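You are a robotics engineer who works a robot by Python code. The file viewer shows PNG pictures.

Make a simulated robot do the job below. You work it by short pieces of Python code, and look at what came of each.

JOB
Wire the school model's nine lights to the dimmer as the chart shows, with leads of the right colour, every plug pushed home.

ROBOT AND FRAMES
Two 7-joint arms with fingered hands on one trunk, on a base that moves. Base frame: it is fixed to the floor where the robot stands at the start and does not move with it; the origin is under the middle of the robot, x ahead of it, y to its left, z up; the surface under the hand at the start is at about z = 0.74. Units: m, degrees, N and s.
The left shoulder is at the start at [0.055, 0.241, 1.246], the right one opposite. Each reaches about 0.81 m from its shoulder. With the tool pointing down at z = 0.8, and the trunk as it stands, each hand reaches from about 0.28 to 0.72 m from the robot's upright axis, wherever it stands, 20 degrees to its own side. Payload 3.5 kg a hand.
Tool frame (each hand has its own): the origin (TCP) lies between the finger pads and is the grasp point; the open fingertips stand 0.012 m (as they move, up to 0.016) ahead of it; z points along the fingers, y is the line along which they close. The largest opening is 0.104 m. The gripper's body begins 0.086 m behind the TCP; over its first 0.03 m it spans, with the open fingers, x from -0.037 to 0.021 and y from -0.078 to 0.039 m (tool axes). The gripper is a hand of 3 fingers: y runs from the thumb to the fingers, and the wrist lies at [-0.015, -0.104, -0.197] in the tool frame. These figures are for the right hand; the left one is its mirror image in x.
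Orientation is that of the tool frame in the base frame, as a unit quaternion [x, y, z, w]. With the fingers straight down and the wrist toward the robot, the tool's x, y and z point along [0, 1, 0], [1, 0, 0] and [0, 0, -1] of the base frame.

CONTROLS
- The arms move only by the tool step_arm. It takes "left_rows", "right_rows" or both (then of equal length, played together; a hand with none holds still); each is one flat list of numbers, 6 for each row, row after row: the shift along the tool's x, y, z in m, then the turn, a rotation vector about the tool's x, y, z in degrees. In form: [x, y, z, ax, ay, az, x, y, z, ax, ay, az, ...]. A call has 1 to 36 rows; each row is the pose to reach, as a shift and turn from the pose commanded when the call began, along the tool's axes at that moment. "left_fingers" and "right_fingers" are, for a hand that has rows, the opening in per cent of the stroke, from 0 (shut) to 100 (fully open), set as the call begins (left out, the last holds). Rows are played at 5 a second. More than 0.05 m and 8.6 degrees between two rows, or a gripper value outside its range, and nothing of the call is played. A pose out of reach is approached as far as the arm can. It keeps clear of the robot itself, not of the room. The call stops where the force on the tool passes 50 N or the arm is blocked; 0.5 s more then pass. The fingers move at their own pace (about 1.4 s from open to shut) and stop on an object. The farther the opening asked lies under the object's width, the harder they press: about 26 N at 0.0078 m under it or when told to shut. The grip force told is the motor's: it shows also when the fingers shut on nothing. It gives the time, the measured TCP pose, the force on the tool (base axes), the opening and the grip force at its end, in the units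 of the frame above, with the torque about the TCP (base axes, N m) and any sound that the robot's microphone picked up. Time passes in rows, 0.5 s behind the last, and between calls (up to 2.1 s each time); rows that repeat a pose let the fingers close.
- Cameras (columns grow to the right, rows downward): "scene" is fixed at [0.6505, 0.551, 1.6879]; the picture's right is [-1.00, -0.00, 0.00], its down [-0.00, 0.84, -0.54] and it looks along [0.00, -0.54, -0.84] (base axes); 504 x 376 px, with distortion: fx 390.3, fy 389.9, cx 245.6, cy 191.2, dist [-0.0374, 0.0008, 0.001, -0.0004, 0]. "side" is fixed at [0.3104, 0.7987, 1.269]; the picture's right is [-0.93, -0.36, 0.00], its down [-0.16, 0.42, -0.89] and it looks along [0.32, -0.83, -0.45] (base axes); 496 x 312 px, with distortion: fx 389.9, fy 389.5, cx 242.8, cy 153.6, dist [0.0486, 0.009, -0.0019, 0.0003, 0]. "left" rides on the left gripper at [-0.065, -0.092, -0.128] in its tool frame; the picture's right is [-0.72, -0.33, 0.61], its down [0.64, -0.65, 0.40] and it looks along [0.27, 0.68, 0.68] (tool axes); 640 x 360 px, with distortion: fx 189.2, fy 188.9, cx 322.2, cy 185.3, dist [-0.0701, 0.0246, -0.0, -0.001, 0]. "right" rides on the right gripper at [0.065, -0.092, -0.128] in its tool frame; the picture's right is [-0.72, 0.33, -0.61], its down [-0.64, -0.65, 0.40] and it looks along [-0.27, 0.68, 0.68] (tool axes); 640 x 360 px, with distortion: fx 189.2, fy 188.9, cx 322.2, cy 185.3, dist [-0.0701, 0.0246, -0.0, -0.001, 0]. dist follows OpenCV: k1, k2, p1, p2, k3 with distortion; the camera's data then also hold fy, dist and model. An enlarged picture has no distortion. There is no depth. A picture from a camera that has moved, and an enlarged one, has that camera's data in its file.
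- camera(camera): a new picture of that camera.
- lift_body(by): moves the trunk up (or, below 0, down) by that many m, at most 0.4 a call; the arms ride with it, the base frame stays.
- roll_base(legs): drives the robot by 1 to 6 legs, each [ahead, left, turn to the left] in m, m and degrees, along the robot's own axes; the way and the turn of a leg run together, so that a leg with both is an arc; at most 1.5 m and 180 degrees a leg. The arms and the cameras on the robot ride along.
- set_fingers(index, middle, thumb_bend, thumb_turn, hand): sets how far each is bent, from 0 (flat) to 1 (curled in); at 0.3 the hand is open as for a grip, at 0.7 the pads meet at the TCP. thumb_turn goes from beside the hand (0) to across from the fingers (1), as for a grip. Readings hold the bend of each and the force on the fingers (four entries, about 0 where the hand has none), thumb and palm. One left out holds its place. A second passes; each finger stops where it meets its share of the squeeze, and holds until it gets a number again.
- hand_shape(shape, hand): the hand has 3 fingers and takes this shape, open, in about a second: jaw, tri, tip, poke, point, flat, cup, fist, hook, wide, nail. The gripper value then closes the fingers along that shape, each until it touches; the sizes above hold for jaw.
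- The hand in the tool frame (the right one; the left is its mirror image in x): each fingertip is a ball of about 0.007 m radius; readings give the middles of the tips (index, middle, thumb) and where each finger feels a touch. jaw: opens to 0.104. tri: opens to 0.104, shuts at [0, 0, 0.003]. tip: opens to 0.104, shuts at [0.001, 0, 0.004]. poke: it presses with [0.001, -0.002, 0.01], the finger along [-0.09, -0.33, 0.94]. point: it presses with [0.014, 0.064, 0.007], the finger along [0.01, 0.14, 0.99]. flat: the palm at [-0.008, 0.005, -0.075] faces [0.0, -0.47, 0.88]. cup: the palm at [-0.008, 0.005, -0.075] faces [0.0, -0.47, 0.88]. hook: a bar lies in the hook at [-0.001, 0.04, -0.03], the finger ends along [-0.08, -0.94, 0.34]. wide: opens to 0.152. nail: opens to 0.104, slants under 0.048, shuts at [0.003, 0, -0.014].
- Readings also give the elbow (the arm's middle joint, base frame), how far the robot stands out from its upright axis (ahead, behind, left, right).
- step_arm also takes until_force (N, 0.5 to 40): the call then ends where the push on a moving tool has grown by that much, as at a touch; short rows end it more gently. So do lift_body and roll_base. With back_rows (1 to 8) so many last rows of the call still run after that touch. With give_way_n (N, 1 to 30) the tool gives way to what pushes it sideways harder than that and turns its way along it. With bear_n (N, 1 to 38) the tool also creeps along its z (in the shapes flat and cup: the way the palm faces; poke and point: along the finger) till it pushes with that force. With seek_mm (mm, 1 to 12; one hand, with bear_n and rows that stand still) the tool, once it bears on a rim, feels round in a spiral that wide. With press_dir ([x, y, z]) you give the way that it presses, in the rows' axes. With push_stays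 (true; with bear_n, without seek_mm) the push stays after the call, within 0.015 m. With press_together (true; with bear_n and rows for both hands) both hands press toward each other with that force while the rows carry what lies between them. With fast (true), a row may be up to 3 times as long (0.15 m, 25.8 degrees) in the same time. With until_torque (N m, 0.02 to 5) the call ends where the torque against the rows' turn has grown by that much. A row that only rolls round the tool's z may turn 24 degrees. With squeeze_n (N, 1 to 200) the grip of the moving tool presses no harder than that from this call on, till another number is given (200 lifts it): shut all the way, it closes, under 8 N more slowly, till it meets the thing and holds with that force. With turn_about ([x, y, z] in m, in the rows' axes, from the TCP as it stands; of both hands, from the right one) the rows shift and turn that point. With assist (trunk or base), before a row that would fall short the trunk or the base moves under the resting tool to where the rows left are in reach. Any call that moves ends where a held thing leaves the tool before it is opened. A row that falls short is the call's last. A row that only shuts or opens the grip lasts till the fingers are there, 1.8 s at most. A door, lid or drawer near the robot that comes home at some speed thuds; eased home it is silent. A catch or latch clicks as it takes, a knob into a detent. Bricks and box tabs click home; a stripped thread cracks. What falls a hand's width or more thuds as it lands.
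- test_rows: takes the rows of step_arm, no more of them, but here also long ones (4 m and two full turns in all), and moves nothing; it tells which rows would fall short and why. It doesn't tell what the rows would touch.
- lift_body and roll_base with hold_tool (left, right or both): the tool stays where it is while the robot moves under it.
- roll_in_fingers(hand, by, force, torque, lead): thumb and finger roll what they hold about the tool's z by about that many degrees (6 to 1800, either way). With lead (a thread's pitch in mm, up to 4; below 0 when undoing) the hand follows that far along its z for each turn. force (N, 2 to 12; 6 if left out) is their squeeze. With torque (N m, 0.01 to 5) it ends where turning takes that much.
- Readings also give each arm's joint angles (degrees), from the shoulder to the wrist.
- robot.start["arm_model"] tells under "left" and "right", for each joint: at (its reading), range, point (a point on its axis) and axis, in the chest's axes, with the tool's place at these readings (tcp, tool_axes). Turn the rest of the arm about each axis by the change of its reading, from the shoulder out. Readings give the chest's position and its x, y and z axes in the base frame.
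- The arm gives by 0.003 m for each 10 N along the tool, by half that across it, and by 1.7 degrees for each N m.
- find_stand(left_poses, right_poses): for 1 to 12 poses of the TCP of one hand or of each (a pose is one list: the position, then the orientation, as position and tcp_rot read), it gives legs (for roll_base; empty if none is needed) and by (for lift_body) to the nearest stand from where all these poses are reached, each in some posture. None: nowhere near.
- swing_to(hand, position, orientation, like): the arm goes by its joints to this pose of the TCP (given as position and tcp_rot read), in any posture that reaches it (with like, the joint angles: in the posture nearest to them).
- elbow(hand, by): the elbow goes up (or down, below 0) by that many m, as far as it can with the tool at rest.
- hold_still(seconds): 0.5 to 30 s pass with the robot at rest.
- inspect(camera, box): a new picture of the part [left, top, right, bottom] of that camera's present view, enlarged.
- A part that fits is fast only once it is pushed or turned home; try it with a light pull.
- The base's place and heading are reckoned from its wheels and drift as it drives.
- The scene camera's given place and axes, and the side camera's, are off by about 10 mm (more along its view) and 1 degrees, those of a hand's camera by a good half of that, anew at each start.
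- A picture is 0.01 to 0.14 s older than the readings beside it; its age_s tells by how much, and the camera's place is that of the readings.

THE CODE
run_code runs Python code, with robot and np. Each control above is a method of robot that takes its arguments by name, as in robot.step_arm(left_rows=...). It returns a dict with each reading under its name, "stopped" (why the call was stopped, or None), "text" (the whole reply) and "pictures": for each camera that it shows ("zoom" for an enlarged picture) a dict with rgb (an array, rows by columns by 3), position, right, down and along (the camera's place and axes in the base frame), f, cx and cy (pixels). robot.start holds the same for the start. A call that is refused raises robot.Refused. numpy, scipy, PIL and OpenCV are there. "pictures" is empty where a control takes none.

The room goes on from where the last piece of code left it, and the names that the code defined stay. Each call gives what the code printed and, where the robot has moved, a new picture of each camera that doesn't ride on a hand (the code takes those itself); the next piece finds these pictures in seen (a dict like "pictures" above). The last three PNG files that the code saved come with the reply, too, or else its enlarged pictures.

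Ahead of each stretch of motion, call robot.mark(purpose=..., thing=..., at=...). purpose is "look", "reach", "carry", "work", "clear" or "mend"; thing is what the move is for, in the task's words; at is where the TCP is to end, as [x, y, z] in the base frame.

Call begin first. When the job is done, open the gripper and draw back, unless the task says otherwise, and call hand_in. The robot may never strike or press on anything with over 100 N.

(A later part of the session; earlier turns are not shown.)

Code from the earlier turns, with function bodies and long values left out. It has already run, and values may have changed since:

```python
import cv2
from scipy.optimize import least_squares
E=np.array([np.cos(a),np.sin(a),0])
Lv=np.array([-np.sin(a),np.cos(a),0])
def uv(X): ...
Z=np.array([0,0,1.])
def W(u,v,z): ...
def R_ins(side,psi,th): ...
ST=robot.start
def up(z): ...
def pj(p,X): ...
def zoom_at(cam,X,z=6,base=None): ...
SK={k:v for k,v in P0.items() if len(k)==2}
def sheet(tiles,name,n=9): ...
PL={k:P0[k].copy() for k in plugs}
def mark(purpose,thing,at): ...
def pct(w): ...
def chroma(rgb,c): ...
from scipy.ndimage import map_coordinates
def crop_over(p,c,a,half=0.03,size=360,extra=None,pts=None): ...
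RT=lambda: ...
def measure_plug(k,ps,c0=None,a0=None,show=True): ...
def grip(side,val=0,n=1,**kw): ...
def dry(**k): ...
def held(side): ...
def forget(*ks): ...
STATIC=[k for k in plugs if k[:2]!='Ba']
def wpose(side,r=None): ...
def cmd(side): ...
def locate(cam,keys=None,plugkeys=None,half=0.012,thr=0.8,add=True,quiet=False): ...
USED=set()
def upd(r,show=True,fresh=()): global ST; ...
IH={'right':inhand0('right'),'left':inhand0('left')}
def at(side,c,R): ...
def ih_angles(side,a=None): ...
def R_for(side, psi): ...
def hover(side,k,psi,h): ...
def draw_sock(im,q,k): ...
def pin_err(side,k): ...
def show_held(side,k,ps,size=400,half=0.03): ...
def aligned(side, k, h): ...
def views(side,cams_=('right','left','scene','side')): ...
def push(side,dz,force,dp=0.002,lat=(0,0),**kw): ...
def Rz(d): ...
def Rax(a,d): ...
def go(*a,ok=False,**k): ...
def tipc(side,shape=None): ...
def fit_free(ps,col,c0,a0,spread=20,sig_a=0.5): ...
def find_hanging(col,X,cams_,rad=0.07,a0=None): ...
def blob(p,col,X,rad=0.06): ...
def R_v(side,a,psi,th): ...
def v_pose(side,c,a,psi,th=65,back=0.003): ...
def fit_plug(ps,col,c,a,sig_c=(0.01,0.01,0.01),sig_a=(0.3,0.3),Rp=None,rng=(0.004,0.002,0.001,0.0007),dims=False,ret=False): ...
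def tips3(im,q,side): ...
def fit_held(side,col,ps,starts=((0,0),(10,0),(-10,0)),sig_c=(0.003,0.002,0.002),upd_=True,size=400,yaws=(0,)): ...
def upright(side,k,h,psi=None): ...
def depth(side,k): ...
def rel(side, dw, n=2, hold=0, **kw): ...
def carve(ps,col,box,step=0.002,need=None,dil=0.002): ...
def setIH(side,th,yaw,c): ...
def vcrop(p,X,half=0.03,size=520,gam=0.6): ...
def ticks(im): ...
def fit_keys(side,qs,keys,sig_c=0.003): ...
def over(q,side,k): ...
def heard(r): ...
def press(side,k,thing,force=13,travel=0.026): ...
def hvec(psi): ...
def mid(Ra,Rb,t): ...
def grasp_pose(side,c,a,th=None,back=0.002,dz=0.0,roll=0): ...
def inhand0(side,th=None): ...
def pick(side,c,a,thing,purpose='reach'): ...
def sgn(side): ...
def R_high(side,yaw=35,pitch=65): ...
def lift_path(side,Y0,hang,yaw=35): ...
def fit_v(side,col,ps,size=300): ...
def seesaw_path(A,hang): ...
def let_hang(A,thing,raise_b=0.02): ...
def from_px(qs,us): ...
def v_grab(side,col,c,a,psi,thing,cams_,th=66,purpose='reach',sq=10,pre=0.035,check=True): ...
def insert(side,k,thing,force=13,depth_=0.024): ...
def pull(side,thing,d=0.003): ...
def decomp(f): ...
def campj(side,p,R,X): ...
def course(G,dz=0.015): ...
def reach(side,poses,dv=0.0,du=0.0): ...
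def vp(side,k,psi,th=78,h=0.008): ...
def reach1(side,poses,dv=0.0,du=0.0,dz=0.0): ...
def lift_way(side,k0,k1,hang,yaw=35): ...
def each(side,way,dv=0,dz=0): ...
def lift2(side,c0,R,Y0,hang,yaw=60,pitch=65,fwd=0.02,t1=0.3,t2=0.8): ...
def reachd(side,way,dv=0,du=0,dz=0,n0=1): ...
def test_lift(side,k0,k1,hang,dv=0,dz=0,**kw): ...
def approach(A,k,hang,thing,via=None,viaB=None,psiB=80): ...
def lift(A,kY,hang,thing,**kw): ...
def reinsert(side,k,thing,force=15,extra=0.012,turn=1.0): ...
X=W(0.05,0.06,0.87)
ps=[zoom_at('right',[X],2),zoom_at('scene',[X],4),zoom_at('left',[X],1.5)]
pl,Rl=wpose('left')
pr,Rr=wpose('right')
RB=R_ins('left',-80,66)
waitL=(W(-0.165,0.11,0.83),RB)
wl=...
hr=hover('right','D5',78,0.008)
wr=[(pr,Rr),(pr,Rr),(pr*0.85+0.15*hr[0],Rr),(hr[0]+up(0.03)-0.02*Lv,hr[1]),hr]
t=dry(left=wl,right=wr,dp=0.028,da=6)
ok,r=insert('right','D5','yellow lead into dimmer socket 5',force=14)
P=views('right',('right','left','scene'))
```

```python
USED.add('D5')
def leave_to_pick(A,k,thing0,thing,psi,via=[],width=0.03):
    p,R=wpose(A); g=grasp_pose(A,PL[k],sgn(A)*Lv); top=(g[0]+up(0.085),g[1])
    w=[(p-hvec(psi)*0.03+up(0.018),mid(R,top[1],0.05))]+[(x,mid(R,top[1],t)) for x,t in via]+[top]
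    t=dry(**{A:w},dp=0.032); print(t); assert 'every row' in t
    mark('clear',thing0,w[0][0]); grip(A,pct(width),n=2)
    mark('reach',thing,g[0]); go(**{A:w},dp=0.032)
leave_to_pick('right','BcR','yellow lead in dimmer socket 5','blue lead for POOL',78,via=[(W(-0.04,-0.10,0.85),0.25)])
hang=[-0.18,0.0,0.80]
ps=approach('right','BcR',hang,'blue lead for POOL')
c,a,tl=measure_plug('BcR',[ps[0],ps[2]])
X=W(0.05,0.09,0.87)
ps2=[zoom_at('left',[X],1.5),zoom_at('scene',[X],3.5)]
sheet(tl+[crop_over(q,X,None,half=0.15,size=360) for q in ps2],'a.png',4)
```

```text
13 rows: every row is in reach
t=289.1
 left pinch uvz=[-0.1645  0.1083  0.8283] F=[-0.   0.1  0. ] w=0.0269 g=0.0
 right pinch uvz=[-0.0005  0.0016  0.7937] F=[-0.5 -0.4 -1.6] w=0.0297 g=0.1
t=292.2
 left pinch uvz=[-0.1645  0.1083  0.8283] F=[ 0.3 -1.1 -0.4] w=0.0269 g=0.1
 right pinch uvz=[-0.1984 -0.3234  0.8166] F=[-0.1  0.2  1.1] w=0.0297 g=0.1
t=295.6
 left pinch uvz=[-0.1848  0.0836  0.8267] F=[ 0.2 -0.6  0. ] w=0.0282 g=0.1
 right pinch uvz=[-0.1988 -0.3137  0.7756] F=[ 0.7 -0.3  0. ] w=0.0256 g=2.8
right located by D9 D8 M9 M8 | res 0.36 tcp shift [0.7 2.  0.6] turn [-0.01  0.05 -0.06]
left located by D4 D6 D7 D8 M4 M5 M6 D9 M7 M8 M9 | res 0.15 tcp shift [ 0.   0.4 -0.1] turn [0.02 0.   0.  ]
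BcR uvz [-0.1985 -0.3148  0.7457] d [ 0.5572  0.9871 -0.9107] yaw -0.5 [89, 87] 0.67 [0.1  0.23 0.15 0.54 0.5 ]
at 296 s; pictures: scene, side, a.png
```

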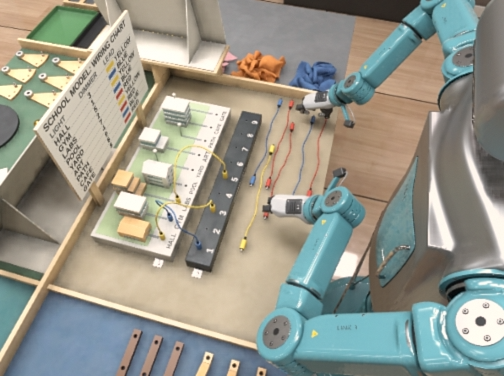

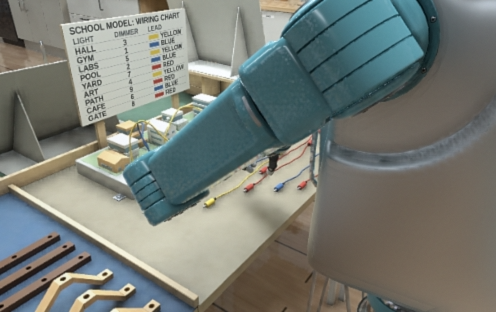

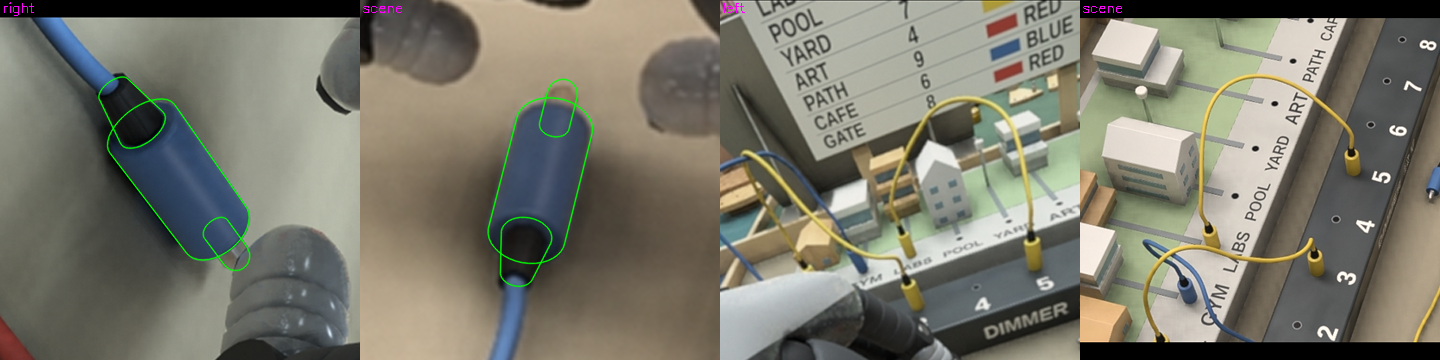

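```python
def trace(ps,col,start,end,step=0.006,n=70,d0=(0,0,1)):
    # follow a cord in 3-D from a plug's top by multi-view colour agreement
    from scipy.ndimage import distance_transform_edt as edt
    Dm=[]
    for p in ps:
        m=chroma(p['rgb'],col)>{'B':0.17,'R':0.17,'Y':0.23}[col]
        Dm.append(edt(~m)-np.minimum(edt(m),6))
    def cost(X):
        c=np.zeros(len(X))
        for p,D in zip(ps,Dm):
            u=pj(p,X); mm=((X-p['position'])@p['along'])/p['f']*1e3
            ok=(u[:,0]>=0)&(u[:,1]>=0)&(u[:,0]<D.shape[1]-1)&(u[:,1]<D.shape[0]-1)
            d=map_coordinates(D,[u[:,1],u[:,0]],order=1,mode='nearest')*mm
            c+=np.where(ok,np.minimum(d+2,8)**2/4,4)
        return c
    rng=np.random.default_rng(0)
    beams=[(0.0,[np.array(start)],np.array(d0,float))]; done=[]
    for i in range(n):
        new=[]
        for sc,pts,d in beams:
            dd=d+rng.normal(size=(60,3))*0.3; dd/=np.linalg.norm(dd,axis=1)[:,None]
            X=pts[-1]+step*dd; c=cost(X)+12*(1-dd@d)
            for j in np.argsort(c)[:6]: new.append((sc+c[j],pts+[X[j]],dd[j]))
        new.sort(key=lambda x:x[0]); beams=new[:50]
        for b in beams:
            if np.linalg.norm(b[1][-1]-end)<0.008 and i>25: done.append((b[0]/len(b[1]),b[1]))
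        if done: break
    pts=min(done,key=lambda x:x[0])[1] if done else beams[0][1]
    return np.array(pts),bool(done)
ARCH={}
def arch(name,col,k0,k1,ps):
    pts,ok=trace(ps,col,SK[k0]+up(0.036),SK[k1]+up(0.036))
    ARCH[name]=pts; print(name,ok,len(pts),[tuple(np.round(uv(x),3).tolist()) for x in pts[::4]])
ps3=ps2+[zoom_at('right',[X],2),zoom_at('side',[X],3)]
arch('Yc','Y','D5','M3',ps2)
def draw_arch(q,names):
    im=q['rgb'].copy()
    for nme in names:
        for u in pj(q,ARCH[nme]): cv2.circle(im,(int(u[0]),int(u[1])),1,(255,0,255),-1)
    return cv2.resize(im,(600,360))
sheet([draw_arch(q,['Yc']) for q in ps3],'a.png',2)
```

```text
Yc False 71 [(0.0, 0.0, 0.815), (-0.001, 0.003, 0.839), (0.002, 0.01, 0.862), (0.008, 0.018, 0.884), (0.02, 0.022, 0.903), (0.041, 0.014, 0.904), (0.064, 0.009, 0.899), (0.087, 0.007, 0.894), (0.107, 0.008, 0.883), (0.125, 0.009, 0.871), (0.148, 0.003, 0.868), (0.171, -0.0, 0.863), (0.194, -0.004, 0.858), (0.217, -0.007, 0.852), (0.241, -0.01, 0.847), (0.264, -0.013, 0.843), (0.287, -0.017, 0.838), (0.311, -0.019, 0.833)]
at 296 s; pictures: a.png
```

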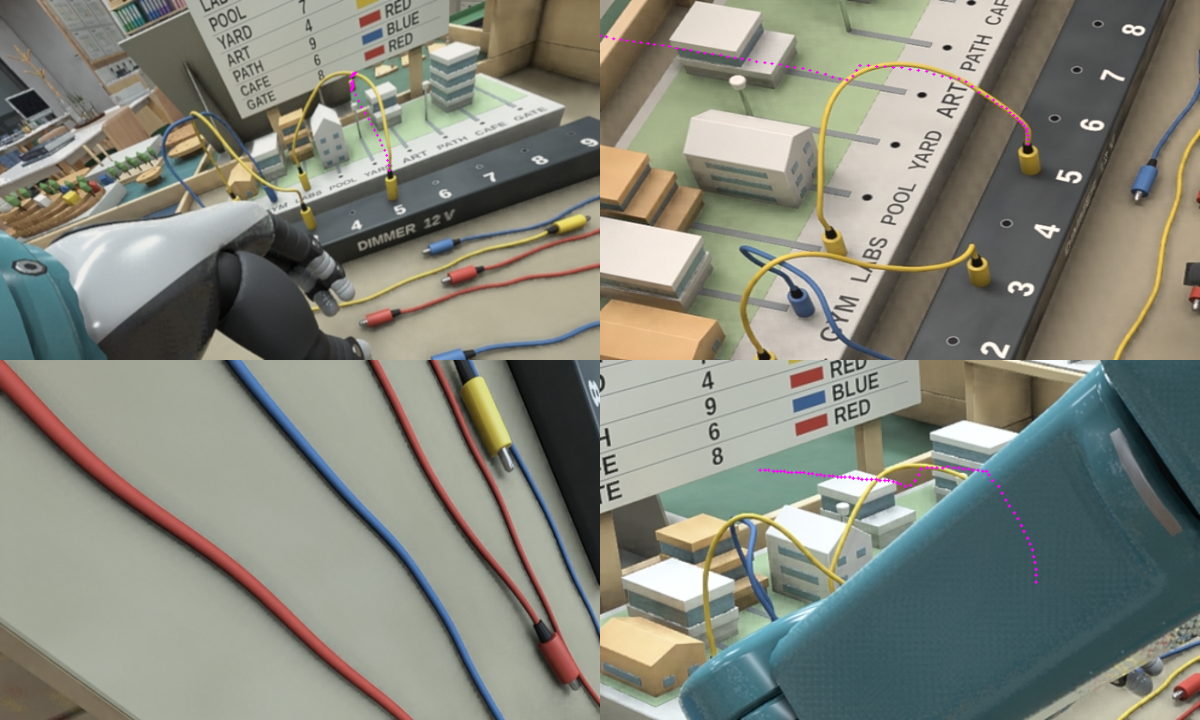

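```python
from scipy.ndimage import distance_transform_edt as edt
from scipy.interpolate import CubicSpline
def arch(name,col,k0,k1,ps,tries=14,seed=0):
    Dm=[edt(~(chroma(p['rgb'],col)>{'B':0.17,'R':0.17,'Y':0.23}[col])) for p in ps]
    A0=SK[k0]+up(0.035); A1=SK[k1]+up(0.035); m=7; tt=np.linspace(0,1,m+2); ts=np.linspace(0,1,50)
    def curve(x): return CubicSpline(tt,np.vstack([A0,x.reshape(m,3),A1]))(ts)
    def F(x):
        X=curve(x); r=[]
        for p,D in zip(ps,Dm):
            u=pj(p,X); mm=((X-p['position'])@p['along'])/p['f']*1e3
            ok=(u[:,0]>=0)&(u[:,1]>=0)&(u[:,0]<D.shape[1]-1)&(u[:,1]<D.shape[0]-1)
            d=map_coordinates(D,[u[:,1],u[:,0]],order=1,mode='nearest')*mm
            r.append(np.where(ok,np.sqrt(4*np.log1p(d**2/4)),1.0))
        seg=np.linalg.norm(np.diff(X,axis=0),axis=1)
        r.append((seg-0.283/49)*1e3*1.2); r.append(np.diff(X,2,axis=0).ravel()*1e3*1.0)
        return np.concatenate(r)
    rng=np.random.default_rng(seed); best=None; d=A1-A0; L=np.linalg.norm(d); nrm=np.cross(d/L,Z)
    for i in range(tries):
        lean=rng.uniform(-0.7,0.7); sk=rng.uniform(-0.25,0.25); s=tt[1:-1]; hgt=np.sqrt(max(0.135**2-(L/2)**2,1e-4))
        x0=A0+np.outer((1-np.cos(np.pi*s))/2+sk*np.sin(np.pi*s),d)+np.outer(np.sin(np.pi*s)*hgt,Z*np.cos(lean)+nrm*np.sin(lean))
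        s_=least_squares(F,x0.ravel(),x_scale=0.01,max_nfev=40,diff_step=3e-4)
        if best is None or s_.cost<best.cost: best=s_
    X=curve(best.x); ARCH[name]=X
    print(name,'cost %.0f'%best.cost,[tuple(np.round(uv(x),3).tolist()) for x in X[4::5]])
arch('Yc','Y','D5','M3',ps2); arch('Ya','Y','D3','M1',ps2); arch('Ba','B','D1','M2',ps2)
sheet([draw_arch(q,ARCH) for q in (ps3[0],ps3[1],ps3[3])],'a.png',3)
```

```text
Yc cost 260 [(-0.0, 0.005, 0.842), (0.008, 0.014, 0.877), (0.028, 0.017, 0.9), (0.057, 0.01, 0.902), (0.087, 0.008, 0.894), (0.106, 0.032, 0.894), (0.109, 0.062, 0.886), (0.105, 0.086, 0.867), (0.102, 0.106, 0.844), (0.097, 0.112, 0.814)]
Ya cost 250 [(-0.005, 0.124, 0.838), (-0.011, 0.141, 0.866), (-0.009, 0.162, 0.891), (0.005, 0.181, 0.909), (0.03, 0.19, 0.917), (0.061, 0.201, 0.917), (0.085, 0.213, 0.907), (0.098, 0.221, 0.882), (0.099, 0.223, 0.848), (0.097, 0.224, 0.814)]
Ba cost 209 [(0.008, 0.224, 0.84), (0.018, 0.232, 0.868), (0.028, 0.237, 0.896), (0.039, 0.229, 0.918), (0.056, 0.212, 0.921), (0.082, 0.198, 0.917), (0.104, 0.188, 0.901), (0.11, 0.179, 0.874), (0.103, 0.173, 0.845), (0.097, 0.168, 0.814)]
at 296 s; pictures: a.png
```

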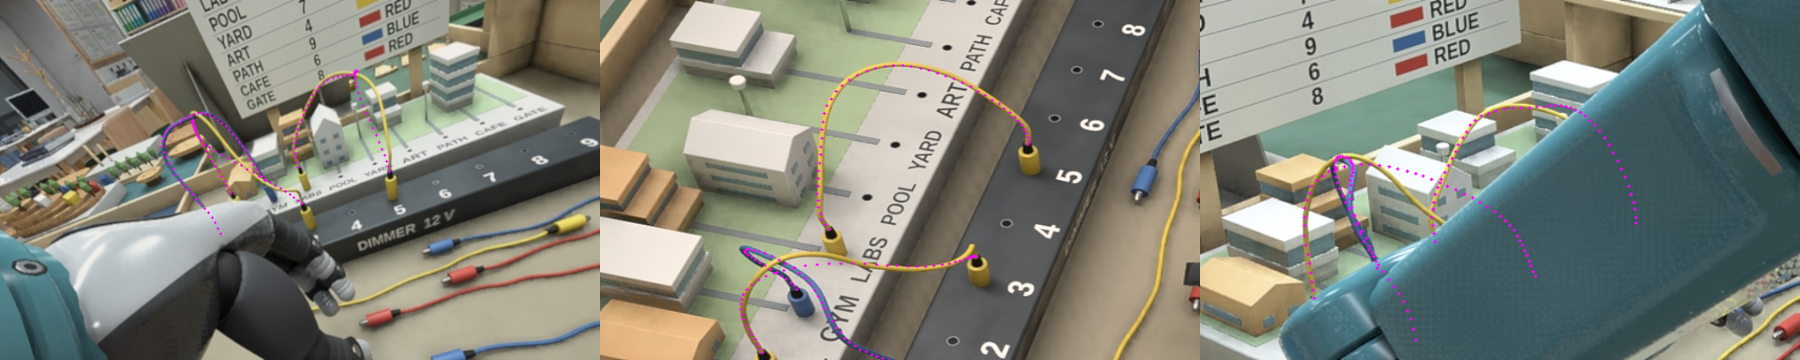

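```python
print(ST['right_fingertips'],ST['right_bend'],ST['right_width'])
r=pick('right',c,a,'blue lead for POOL')
forget('BcR','BcL')
for k in ('BcR','BcL'): STATIC.remove(k)
ch,ah=held('right')
ps=[zoom_at(cm,[ch],6) for cm in ('right','scene')]
tl=fit_held('right','B',ps,size=300)
sheet(tl,'a.png',2)
```

```text
[[0.0031, 0.019, -0.0138], [-0.0095, -0.0042, -0.0464], [0.0026, -0.0218, -0.0149]] [0.72, 0.93, 0.5, 1.0] 0.0256
right touch: True pinch above plug axis 2.3 [[0.006, 0.0142, -0.0059], None, None] [2.7, 0.1, 0.0, 0.0, 0.1, 0.1]
t=299.9
 left pinch uvz=[-0.1848  0.084   0.8266] F=[ 0.  -0.   0.1] w=0.0282 g=0.1
 right pinch uvz=[-0.1984 -0.3126  0.7489] F=[ 0.4 -0.1  2.5] w=0.0081 g=5.9
  >> right_touch: [[0.0045, 0.0056, -0.0104], -, [0.0028, -0.0082, -0.0139]]
[[0.0044, 0.0099, -0.0142], [-0.0096, -0.003, -0.0567], [0.003, -0.0132, -0.0156]] [7.2, 0.0, 0.1, 0.1, 5.2, 0.0]
lifted 0.0074 [3.8, 0.0, 0.0, 0.0, 3.7, 0.0] [[0.0034, 0.005, -0.0133], None, [0.0031, -0.0084, -0.0139]]
right in hand c [  2.5  -1.8 -11.1] theta,yaw [21.  -1.6] pinch from front 14.6 [51, 58] 0.76 [0.34 0.13 0.16 0.84 1.03] | tilt u,v [ -1.9 -87.8]
at 301 s; pictures: scene, side, a.png
```

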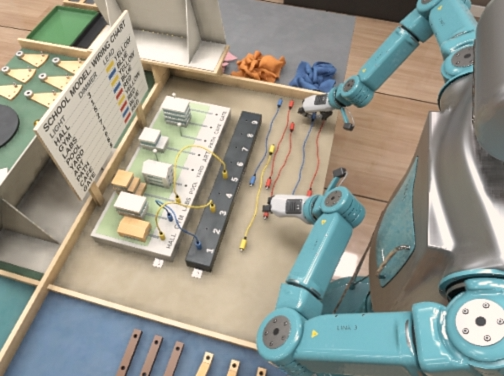

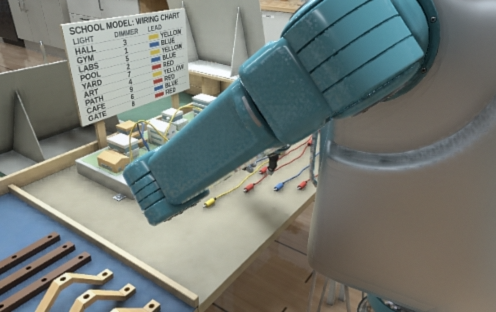

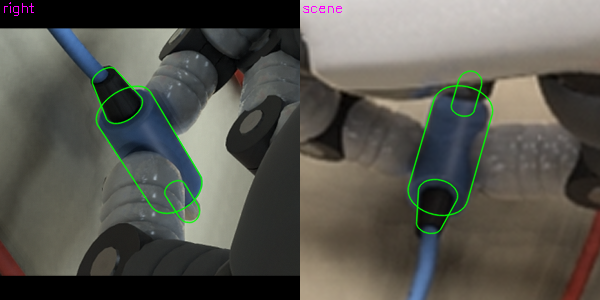

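```python
hang=[-0.175,-0.01,0.805]
r=lift('right','BcL',hang,'blue lead for POOL',yaw=65,pitch=65)
locate('left')
cH,aH,tl=find_hanging('B',W(-0.15,0.01,0.793),['left','scene'])
sheet(tl,'a.png',2)
```

```text
24 rows: every row is in reach
t=309.0
 left pinch uvz=[-0.1848  0.084   0.8266] F=[-0.4  0.1 -0.1] w=0.0282 g=0.0
 right pinch uvz=[-0.1213 -0.0394  1.1013] F=[-0.1 -0.3  0. ] w=0.0066 g=4.9
  >> right_touch: [[0.0031, 0.0039, -0.0112], -, [0.0034, -0.0081, -0.0124]]
left located by D4 D6 D7 D8 M4 M5 M6 D9 M7 M8 M9 | res 0.17 tcp shift [ 0.1 -0.1  0. ] turn [-0.02 -0.02 -0.  ]
plug at [-0.1658  0.0049  0.7987] axis [ 0.07  0.   -1.  ] [73, 76] 0.56 [0.1  0.1  0.24 0.49 0.57]
at 313 s; pictures: scene, side, a.png
```

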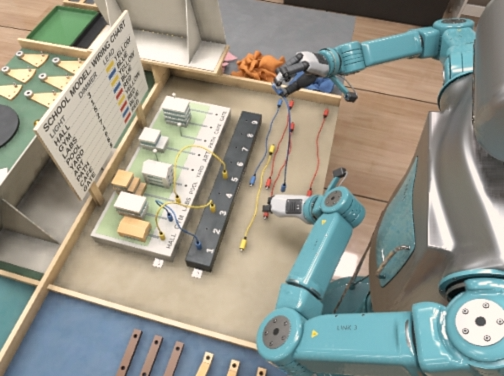

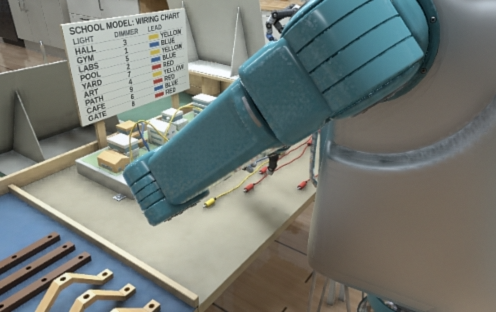

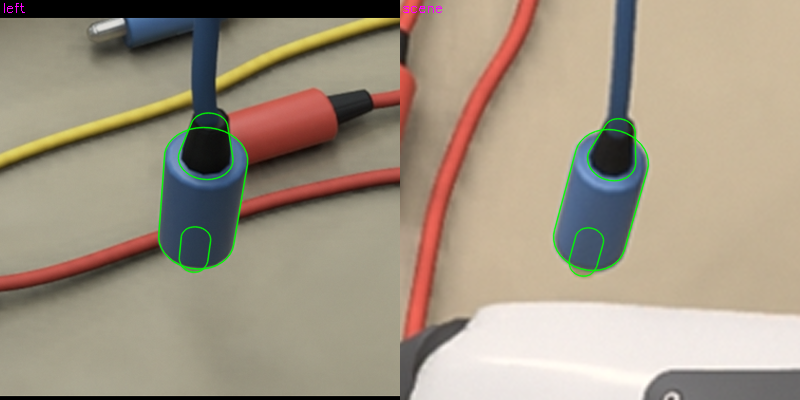

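```python
def v_grab2(side,col,c,a,psi,thing,cams_,th=66,sq=10,pre=0.035,purpose='reach'):
    g=v_pose(side,c,a,psi,th)
    hd=np.cross(g[1][:,1],a); hd*=np.sign(hd@hvec(psi))
    mark(purpose,thing,g[0])
    r=go(**{side:[(g[0]-hd*pre,g[1]),g],side[0]+'f':pct(0.03)},dp=0.02,show=False,nmin=5 if ST[side+'_width']>0.06 else 1)
    locate(side,quiet=True)
    ps=[zoom_at(cm,[c],6 if cm!=side else 5) for cm in cams_]
    c2,a2,info=fit_plug(ps,col,c,a,sig_c=(0.002,0.002,0.002),sig_a=(0.1,0.1),Rp=RT(),rng=(0.003,0.0015,0.001,0.0006))
    p,R=wpose(side)
    tl=[crop_over(q,c2,a2,size=300,half=0.04) for q in ps]
    off=c2-c+g[0]-p
    print('in tool',np.round(R.T@(c2-p)*1e3,1),np.round(ih_angles(side,R.T@a2),1),info['n'],'%.2f'%info['rms'],'off',np.round([off@hd*1e3,off@a*1e3,off@g[1][:,1]*1e3],1))
    if abs(off@hd)>0.0045 or abs(off@a)>0.004 or abs(off@g[1][:,1])>0.006 or max(info['n'])<40:
        print('OFF'); return False,c2,a2,tl
    r=go(**{side:[(p+off*0.8,R)],side[0]+'f':0},hold=5,squeeze_n=sq,test=False,show=False)
    print(r[side+'_fingertips'],r[side+'_finger forces'],r[side+'_width'])
    setIH(side,78,-6,[-sgn(side)*-0.6,1.5,6.6])
    return True,c2,a2,tl
ok,c2,a2,tl=v_grab2('left','B',cH,aH,-80,'blue lead, hanging plug',['left','scene'])
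if ok:
    ch=held('left')[0]
    tl+=[crop_over(zoom_at(cm,[ch],6),ch,held('left')[1],size=300,half=0.035) for cm in ('left','side')]
sheet(tl,'a.png',4)
```

```text
in tool [2.9 1.8 6.1] [64.8 -0.2] [48, 0] 0.42 off [-1.4  0.2  1.7]
[[-0.0081, 0.0083, 0.0034], [0.0083, 0.0109, 0.0038], [-0.0011, -0.0091, 0.0027]] [3.0, 5.5, 0.0, 0.0, 6.7, 0.1] 0.0037
at 317 s; pictures: scene, side, a.png
```

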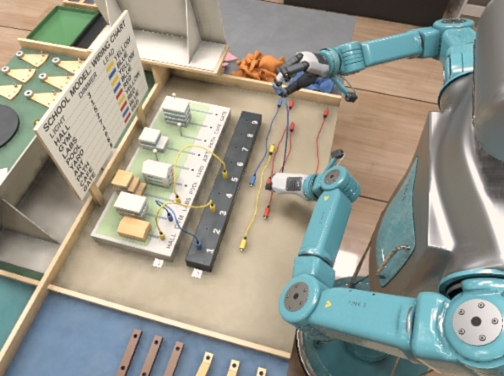

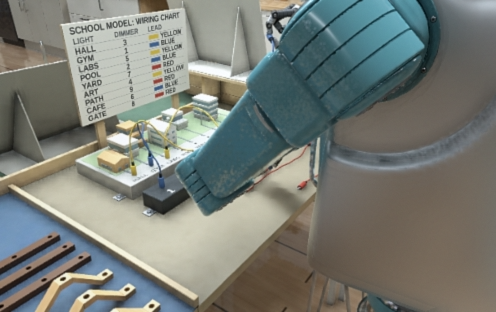

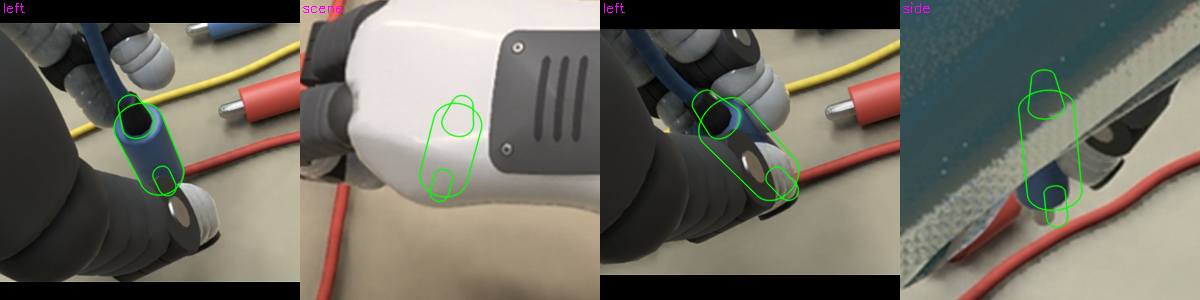

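```python
def swap(A,col,hang2,thing,cams):
    w=seesaw_path(A,hang2)
    t=dry(dp=0.022,da=6,**w); print(t); assert 'every row' in t
    mark('carry',thing,w[A][-1][0])
    r=go(dp=0.022,da=6,**w)
    B='left' if A=='right' else 'right'
    cr=held(A)[0]; cl=held(B)[0]
    ps=[zoom_at(A,[cr],4),zoom_at('scene',[cr],6),zoom_at(B,[cl],5),zoom_at('side',[cl],6)]
    return [crop_over(q,X,None,half=0.05,size=300) for q,X in zip(ps,(cr,cr,cl,cl))]
tl=swap('right','B',[-0.105,0.04,0.80],'blue lead for POOL',None)
sheet(tl,'a.png',4)
```

```text
d 0.238  d 0.215  d 0.210  d 0.254
18 rows: every row is in reach
t=321.6
 left pinch uvz=[-0.0537  0.0902  1.0606] F=[ 0.7 -0.2 -0.2] w=0.0050 g=9.7
 right pinch uvz=[-0.1042  0.026   0.8222] F=[-0.   0.5  0.4] w=0.0062 g=5.3
  >> left_touch: [[-0.0045, 0.006, 0.0022], [0.0061, 0.0079, 0.0043], [0.0009, -0.0038, 0.0028]]
  >> right_touch: [[0.0019, 0.0035, -0.0103], -, [0.0032, -0.0079, -0.0122]]
at 322 s; pictures: scene, side, a.png
```

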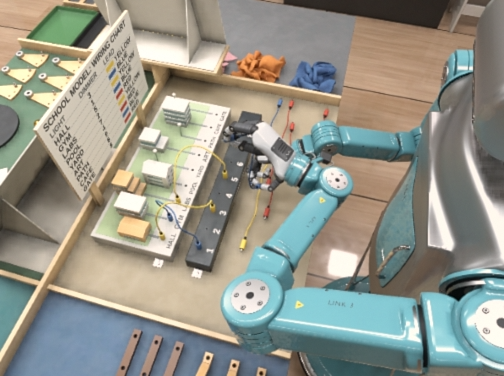

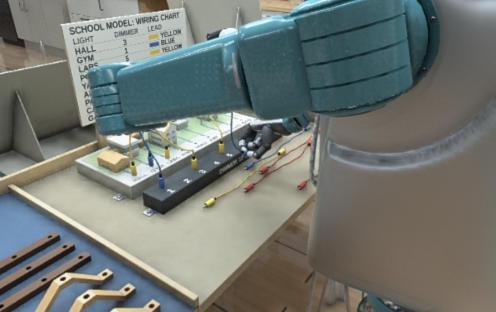

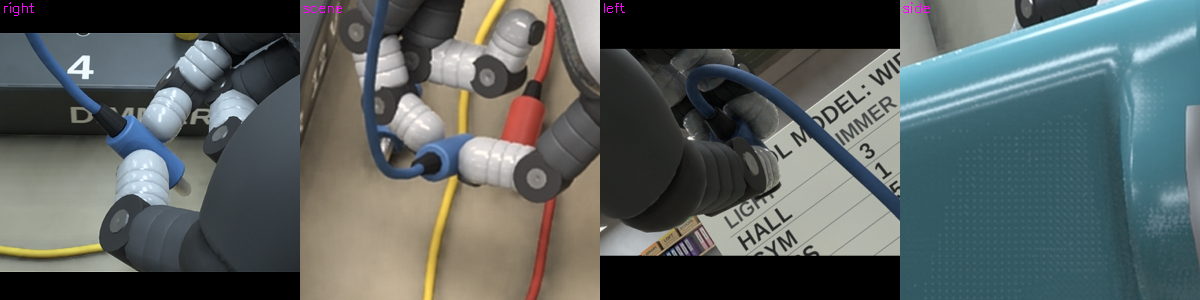

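```python
r=let_hang('right','blue lead, second plug')
locate('right')
cH,aH,tl=find_hanging('B',W(-0.10,0.068,0.825),['right','scene','side'])
sheet(tl,'a.png',3); print(ST['right_joint angles'],uv(np.array(ST['right_elbow'])))
```

```text
t=324.1
 left pinch uvz=[-0.0535  0.0902  1.0804] F=[0.2 0.1 0.8] w=0.0052 g=9.9
 right pinch uvz=[-0.1183 -0.0144  0.8054] F=[-0.9  0.1 -0.2] w=0.0951 g=0.0
  >> left_touch: [[-0.006, 0.0026, -0.0001], [0.0064, 0.0081, 0.0051], [0.0013, -0.0028, 0.0026]]
right located by D4 M4 M5 M6 M7 M8 | res 0.54 tcp shift [0.2 0.6 0.7] turn [ 0.03 -0.05  0.07]
plug at [-0.1076  0.0707  0.8195] axis [ 0.11 -0.06 -0.99] [82, 59, 84] 0.67 [0.07 0.06 0.13 0.45 0.49]
[-1.9, 21.8, -12.9, 126.7, 8.3, -68.7, 52.5] [-0.5051 -0.1739  0.9108]
at 336 s; pictures: scene, side, a.png
```

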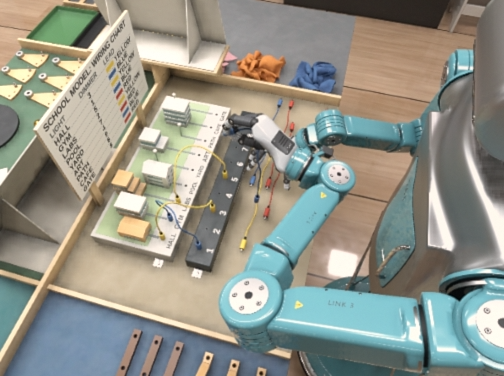

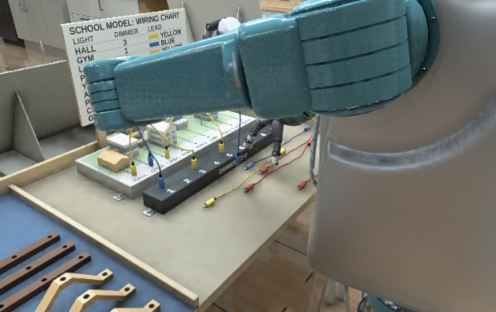

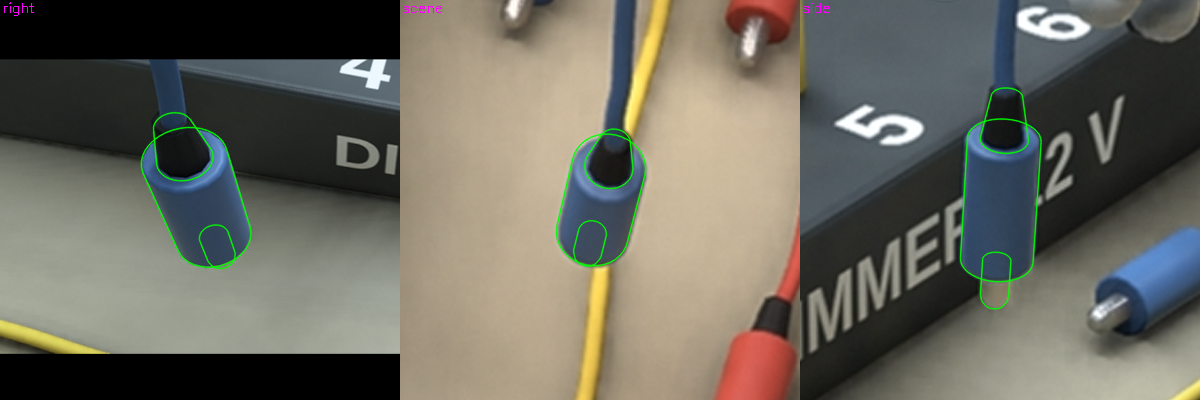

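```python
g=v_pose('right',cH,aH,72,66)
for psi in (45,55,65):
    print(psi,reachd('right',[g,(W(-0.04,0.06,0.93),R_ins('right',psi+10,72)),(W(0.05,0.07,0.93),R_ins('right',psi,78)),vp('right','M4',psi,80,h=0.02),vp('right','M4',psi,84,h=-0.012)]))
ok,c2,a2,tl=v_grab2('right','B',cH,aH,72,'blue lead, second plug',['right','scene','side'])
if ok:
    ps=[zoom_at(cm,[held('right')[0]],6) for cm in ('right','scene','side')]
    tl+=fit_v('right','B',ps)
sheet(tl,'a.png',3)
```

```text
45 x2/11 the arm would 41
55 x5/11 the arm would 3
65 x6/11 the arm would 20
in tool [-1.  -0.9  6.3] [65.2  0.6] [76, 61, 80] 0.63 off [ 0.4 -0.4 -1. ]
[[0.0088, 0.0091, 0.0036], [-0.0087, 0.0078, 0.0042], [0.0008, -0.0106, 0.0037]] [3.8, 3.1, 0.0, 0.1, 6.6, 0.0] 0.0062
right in hand [-0.1 -0.   7.4] [73.9 -5.5] [39, 54, 58] 0.67 [0.13 0.13 0.15 0.76 0.47]
at 343 s; pictures: scene, side, a.png
```

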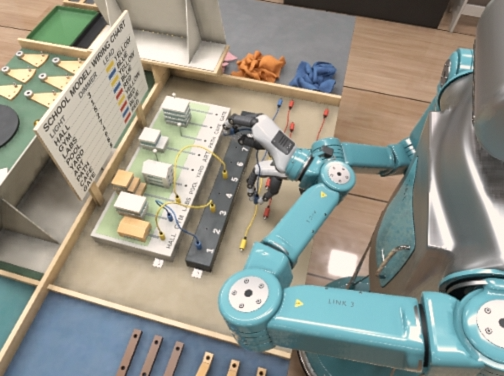

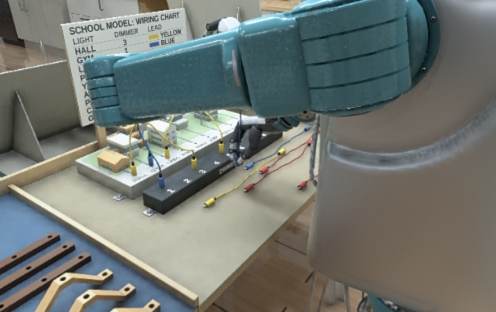

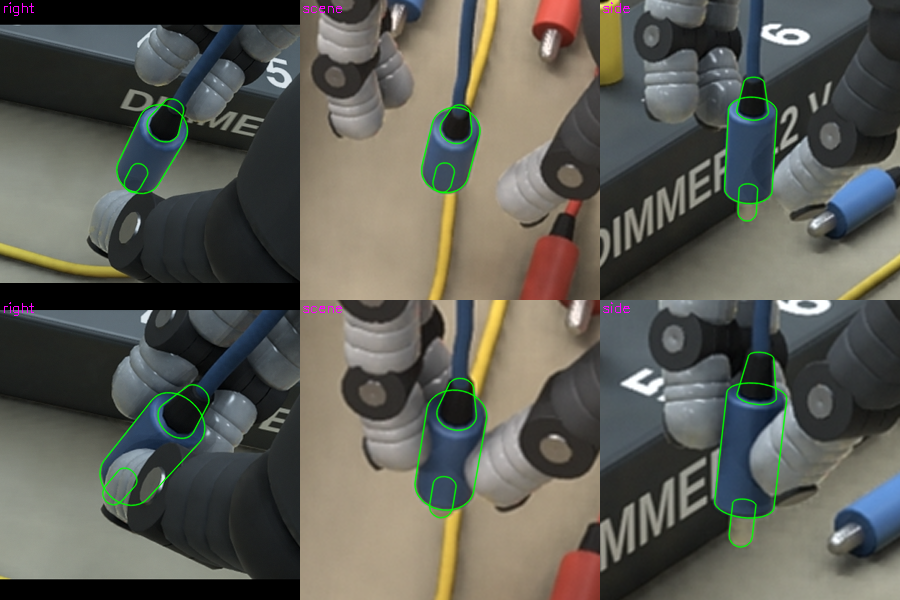

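```python
pl,Rl=wpose('left'); pr,Rr=wpose('right')
setIH('right',77,-5.5,[-0.5,0.3,7.2])
LW=R_ins('left',-100,66)
for psi in (52,58):
    hr=hover('right','M4',psi,0.009); hr=(hr[0]-0.008*E,hr[1])
    wr=[at('right',W(-0.095,0.06,0.85),mid(Rr,hr[1],0.15)),at('right',W(-0.045,0.058,0.885),mid(Rr,hr[1],0.5)),at('right',W(0.035,0.066,0.885),mid(Rr,hr[1],0.9)),at('right',W(0.056,0.067,0.835),hr[1]),hr]
    wl=[at('left',W(-0.045,0.17,1.04),mid(Rl,LW,0.3)),at('left',W(-0.06,0.22,0.975),mid(Rl,LW,0.7)),at('left',W(-0.07,0.225,0.92),mid(Rl,LW,0.95)),at('left',W(-0.07,0.215,0.89),LW),at('left',W(-0.065,0.20,0.88),LW)]
    print(psi,dry(left=wl,right=wr,dp=0.022,da=6))
print([round(float(np.linalg.norm(a_[0]-b_[0])),3) for a_,b_ in zip(wl,wr)])
```

```text
52 17 rows: every row is in reach
58 17 rows: every row is in reach
[0.223, 0.188, 0.196, 0.204, 0.223]
at 343 s; pictures: scene, side
```

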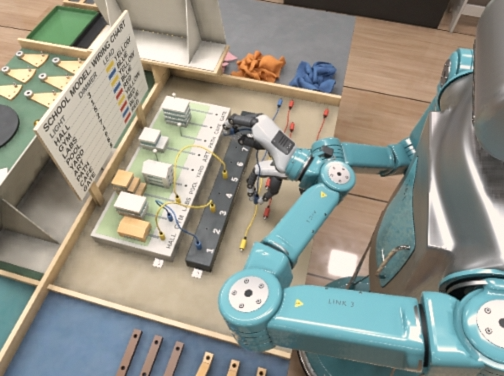

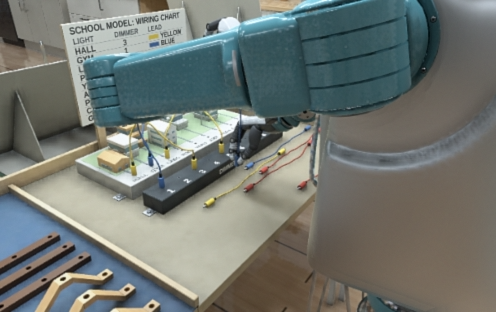

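```python
hr=hover('right','M4',52,0.009); hr=(hr[0]-0.008*E,hr[1])
wr=[at('right',W(-0.095,0.06,0.85),mid(Rr,hr[1],0.15)),at('right',W(-0.045,0.058,0.885),mid(Rr,hr[1],0.5)),at('right',W(0.035,0.066,0.885),mid(Rr,hr[1],0.9)),at('right',W(0.056,0.067,0.835),hr[1]),hr]
mark('carry','blue lead to POOL socket',hr[0])
go(left=wl,right=wr,dp=0.022,da=6)
locate('left'); locate('right')
P=views('right')
tl=fit_held('right','B',[P['left'],P['right'],P['scene'],P['side']],starts=((0,0),(5,0),(10,0)),yaws=(0,-5),sig_c=(0.002,0.001,0.001))
pin_err('right','M4')
X=W(0.06,0.09,0.85)
sheet(show_held('right','M4',[P['left'],P['right'],P['scene'],P['side']],size=330,half=0.04)+[crop_over(zoom_at(cm,[X],z),X,None,half=0.13,size=330) for cm,z in (('left',2),('right',1.2),('scene',4),('side',3))],'a.png',4)
```

```text
t=347.1
 left pinch uvz=[-0.0661  0.201   0.8827] F=[-0.1 -0.1 -0.7] w=0.0028 g=6.7
 right pinch uvz=[0.0876 0.0564 0.8147] F=[-0.  -0.6 -1. ] w=0.0050 g=10.1
  >> left_touch: [[-0.0058, 0.0031, 0.004], [0.0056, 0.0073, 0.005], [-0.0005, -0.0023, 0.0036]]
  >> right_touch: [[0.0066, 0.0062, 0.0022], [-0.0051, 0.0057, 0.007], [0.0009, -0.0048, 0.0024]]
left located by D4 M4 D6 M5 D7 M6 D8 M7 M8 D9 M9 | res 0.28 tcp shift [-0.9  0.4  0.4] turn [0.05 0.07 0.04]
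right located by D4 M4 D6 | res 0.24 tcp shift [ 1.   0.7 -0.2] turn [ 0.07 -0.09 -0.04]
right in hand c [ 0.1 -0.   7.3] theta,yaw [76.  -7.7] pinch from front 16.5 [0, 46, 43, 0] 0.66 [0.88 0.64 0.23 1.67 0.66] | tilt u,v [-2.2  0.8]
right M4 pin tip - socket (u,v,z) mm [-8.4  2.   8.6] tilt [-2.2  0.8]
at 347 s; pictures: scene, side, a.png
```

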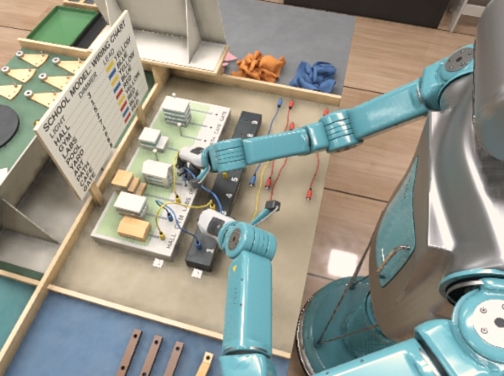

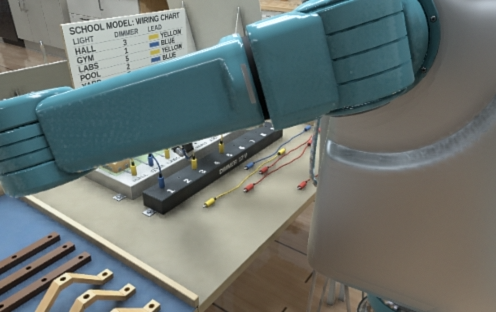

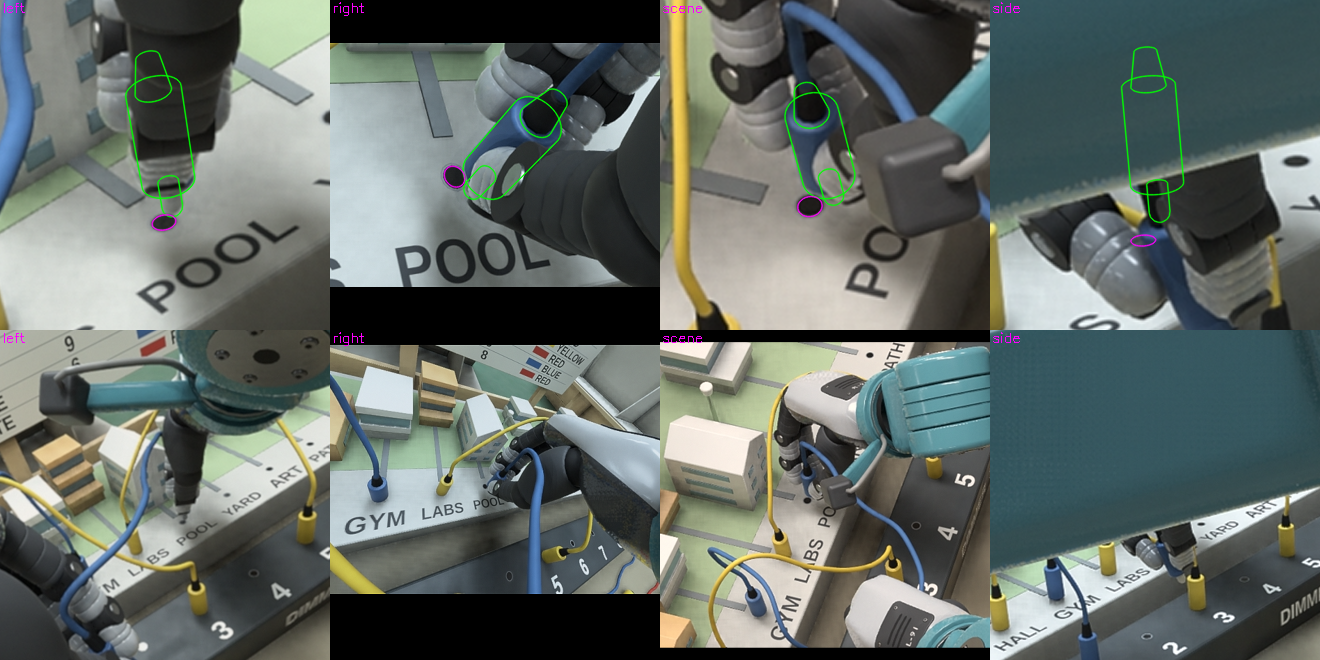

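```python
ch,ah=held('right'); X=ch+ah*0.012
qs=[vcrop(P[c],X,half=0.026,size=400,gam=0.8) for c in ('left','right','scene')]
sheet([over(q,'right','M4') for q in qs],'a.png',3)
```

```text
at 347 s; pictures: a.png
```

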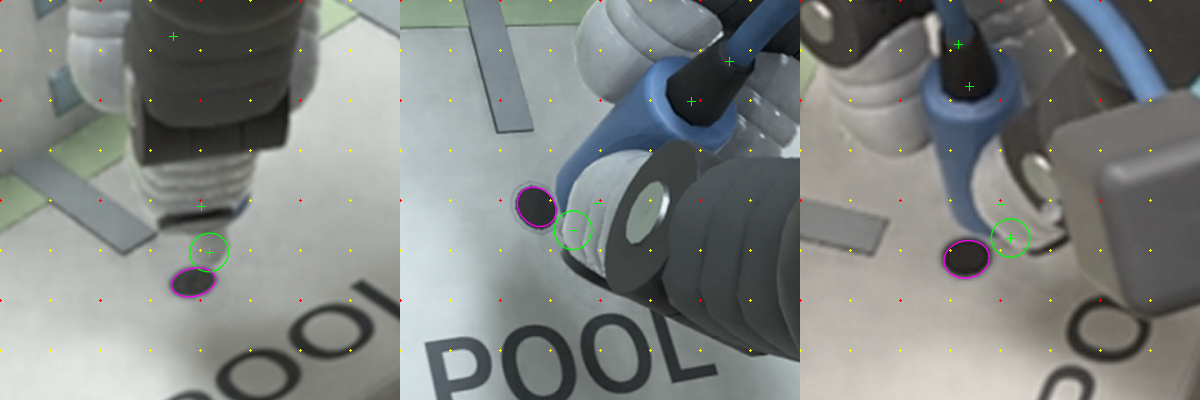

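```python
ok,r=insert('right','M4','blue lead into POOL socket',force=14)
if ok: pull('right','blue lead in POOL socket')
P=views('right',('right','left','scene'))
sheet(show_held('right','M4',[P['left'],P['right'],P['scene']],size=360,half=0.04),'a.png',3)
print(ST['right_touch'],ST['left_fingertips'],ST['left_finger forces'])
```

```text
M4 depth by reading 12.8 mm F [-2.   0.1  0.5] [5.2, 6.9, 0.1, 0.1, 10.3, 0.1] [] stopped in row 13 (right hand): the force on the tool change
[[0.0064, 0.0062, 0.003], [-0.0046, 0.005, 0.007], [0.0009, -0.0046, 0.0029]] [[-0.0082, 0.0038, 0.003], [0.0091, 0.0103, 0.004], [0.0006, -0.0096, 0.0027]] [3.7, 6.6, 0.0, 0.0, 4.8, 0.0]
at 351 s; pictures: scene, side, a.png
```

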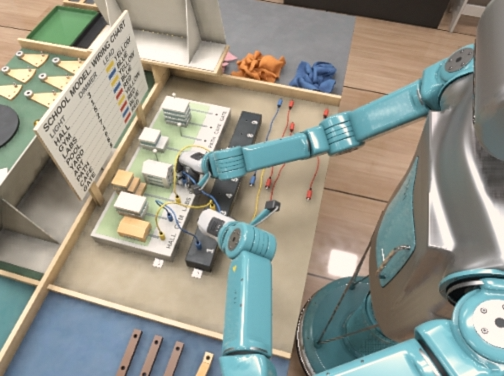

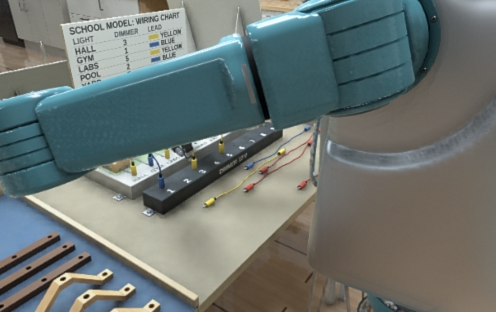

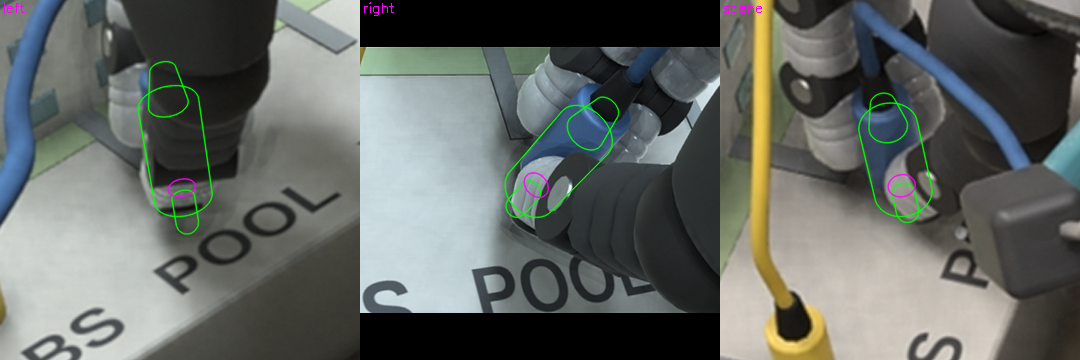

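```python
locate('right'); P=views('right',('right','left','scene'))
IH['right']=(IH['right'][0]-IH['right'][1]*0.005,IH['right'][1])
tl=fit_held('right','B',[P['left'],P['right'],P['scene']],starts=((0,-0.002),(0,0),(0,0.002)),yaws=(0,-5),sig_c=(0.003,0.002,0.002))
pin_err('right','M4')
p,R=wpose('right'); print([np.round((uv(p+R@np.array(t))-uv(SK['M4']))*1e3,1) for t in ST['right_fingertips']])
X=SK['M4']+up(0.018)
qs=[vcrop(P[c],X,half=0.03,size=400,gam=0.7) for c in ('left','right','scene')]
sheet([over(q,'right','M4') for q in qs],'a.png',3)
```

```text
right located by D6 | res 0.02 tcp shift [ 0.2  0.3 -0.5] turn [ 0.02 -0.01  0.  ]
right in hand c [1.  2.1 1.9] theta,yaw [ 79.8 -21.5] pinch from front 10.5 [12, 54, 53] 0.75 [0.56 0.8  0.25 5.66 1.73] | tilt u,v [-8.6 11.3]
right M4 pin tip - socket (u,v,z) mm [-2.4  3.6 -7. ] tilt [-8.6 11.3]
[array([10.5,  2.6, 16. ]), array([  0.5, -11.7,  11.5]), array([-7.5,  6. , 13.5])]
at 351 s; pictures: a.png
```

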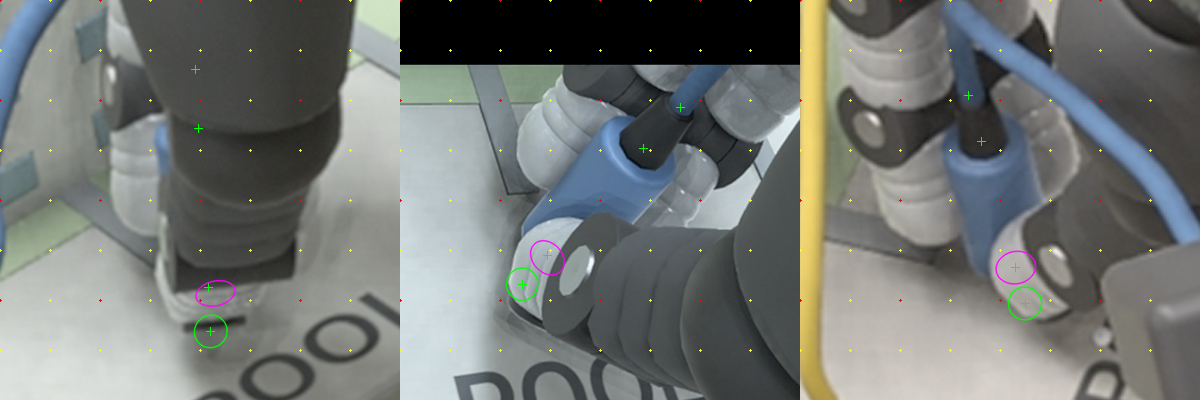

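```python
ch,ah=held('right'); base=ch-ah*0.0129; top=ch-ah*0.0219
print('base rel socket',(base-SK['M4'])@RT()*1e3,'top',(top-SK['M4'])@RT()*1e3)
base2=from_px(qs,[(198,128),(243,148),(181,141)]); print(base2, type(base2))
```

```text
base rel socket [ 2.9831 -3.4158 27.718 ] top [ 4.3285 -5.1791 36.4405]
[ 0.824  -0.0622  0.8072] <class 'numpy.ndarray'>
at 351 s; pictures: none, as the robot has not moved
```

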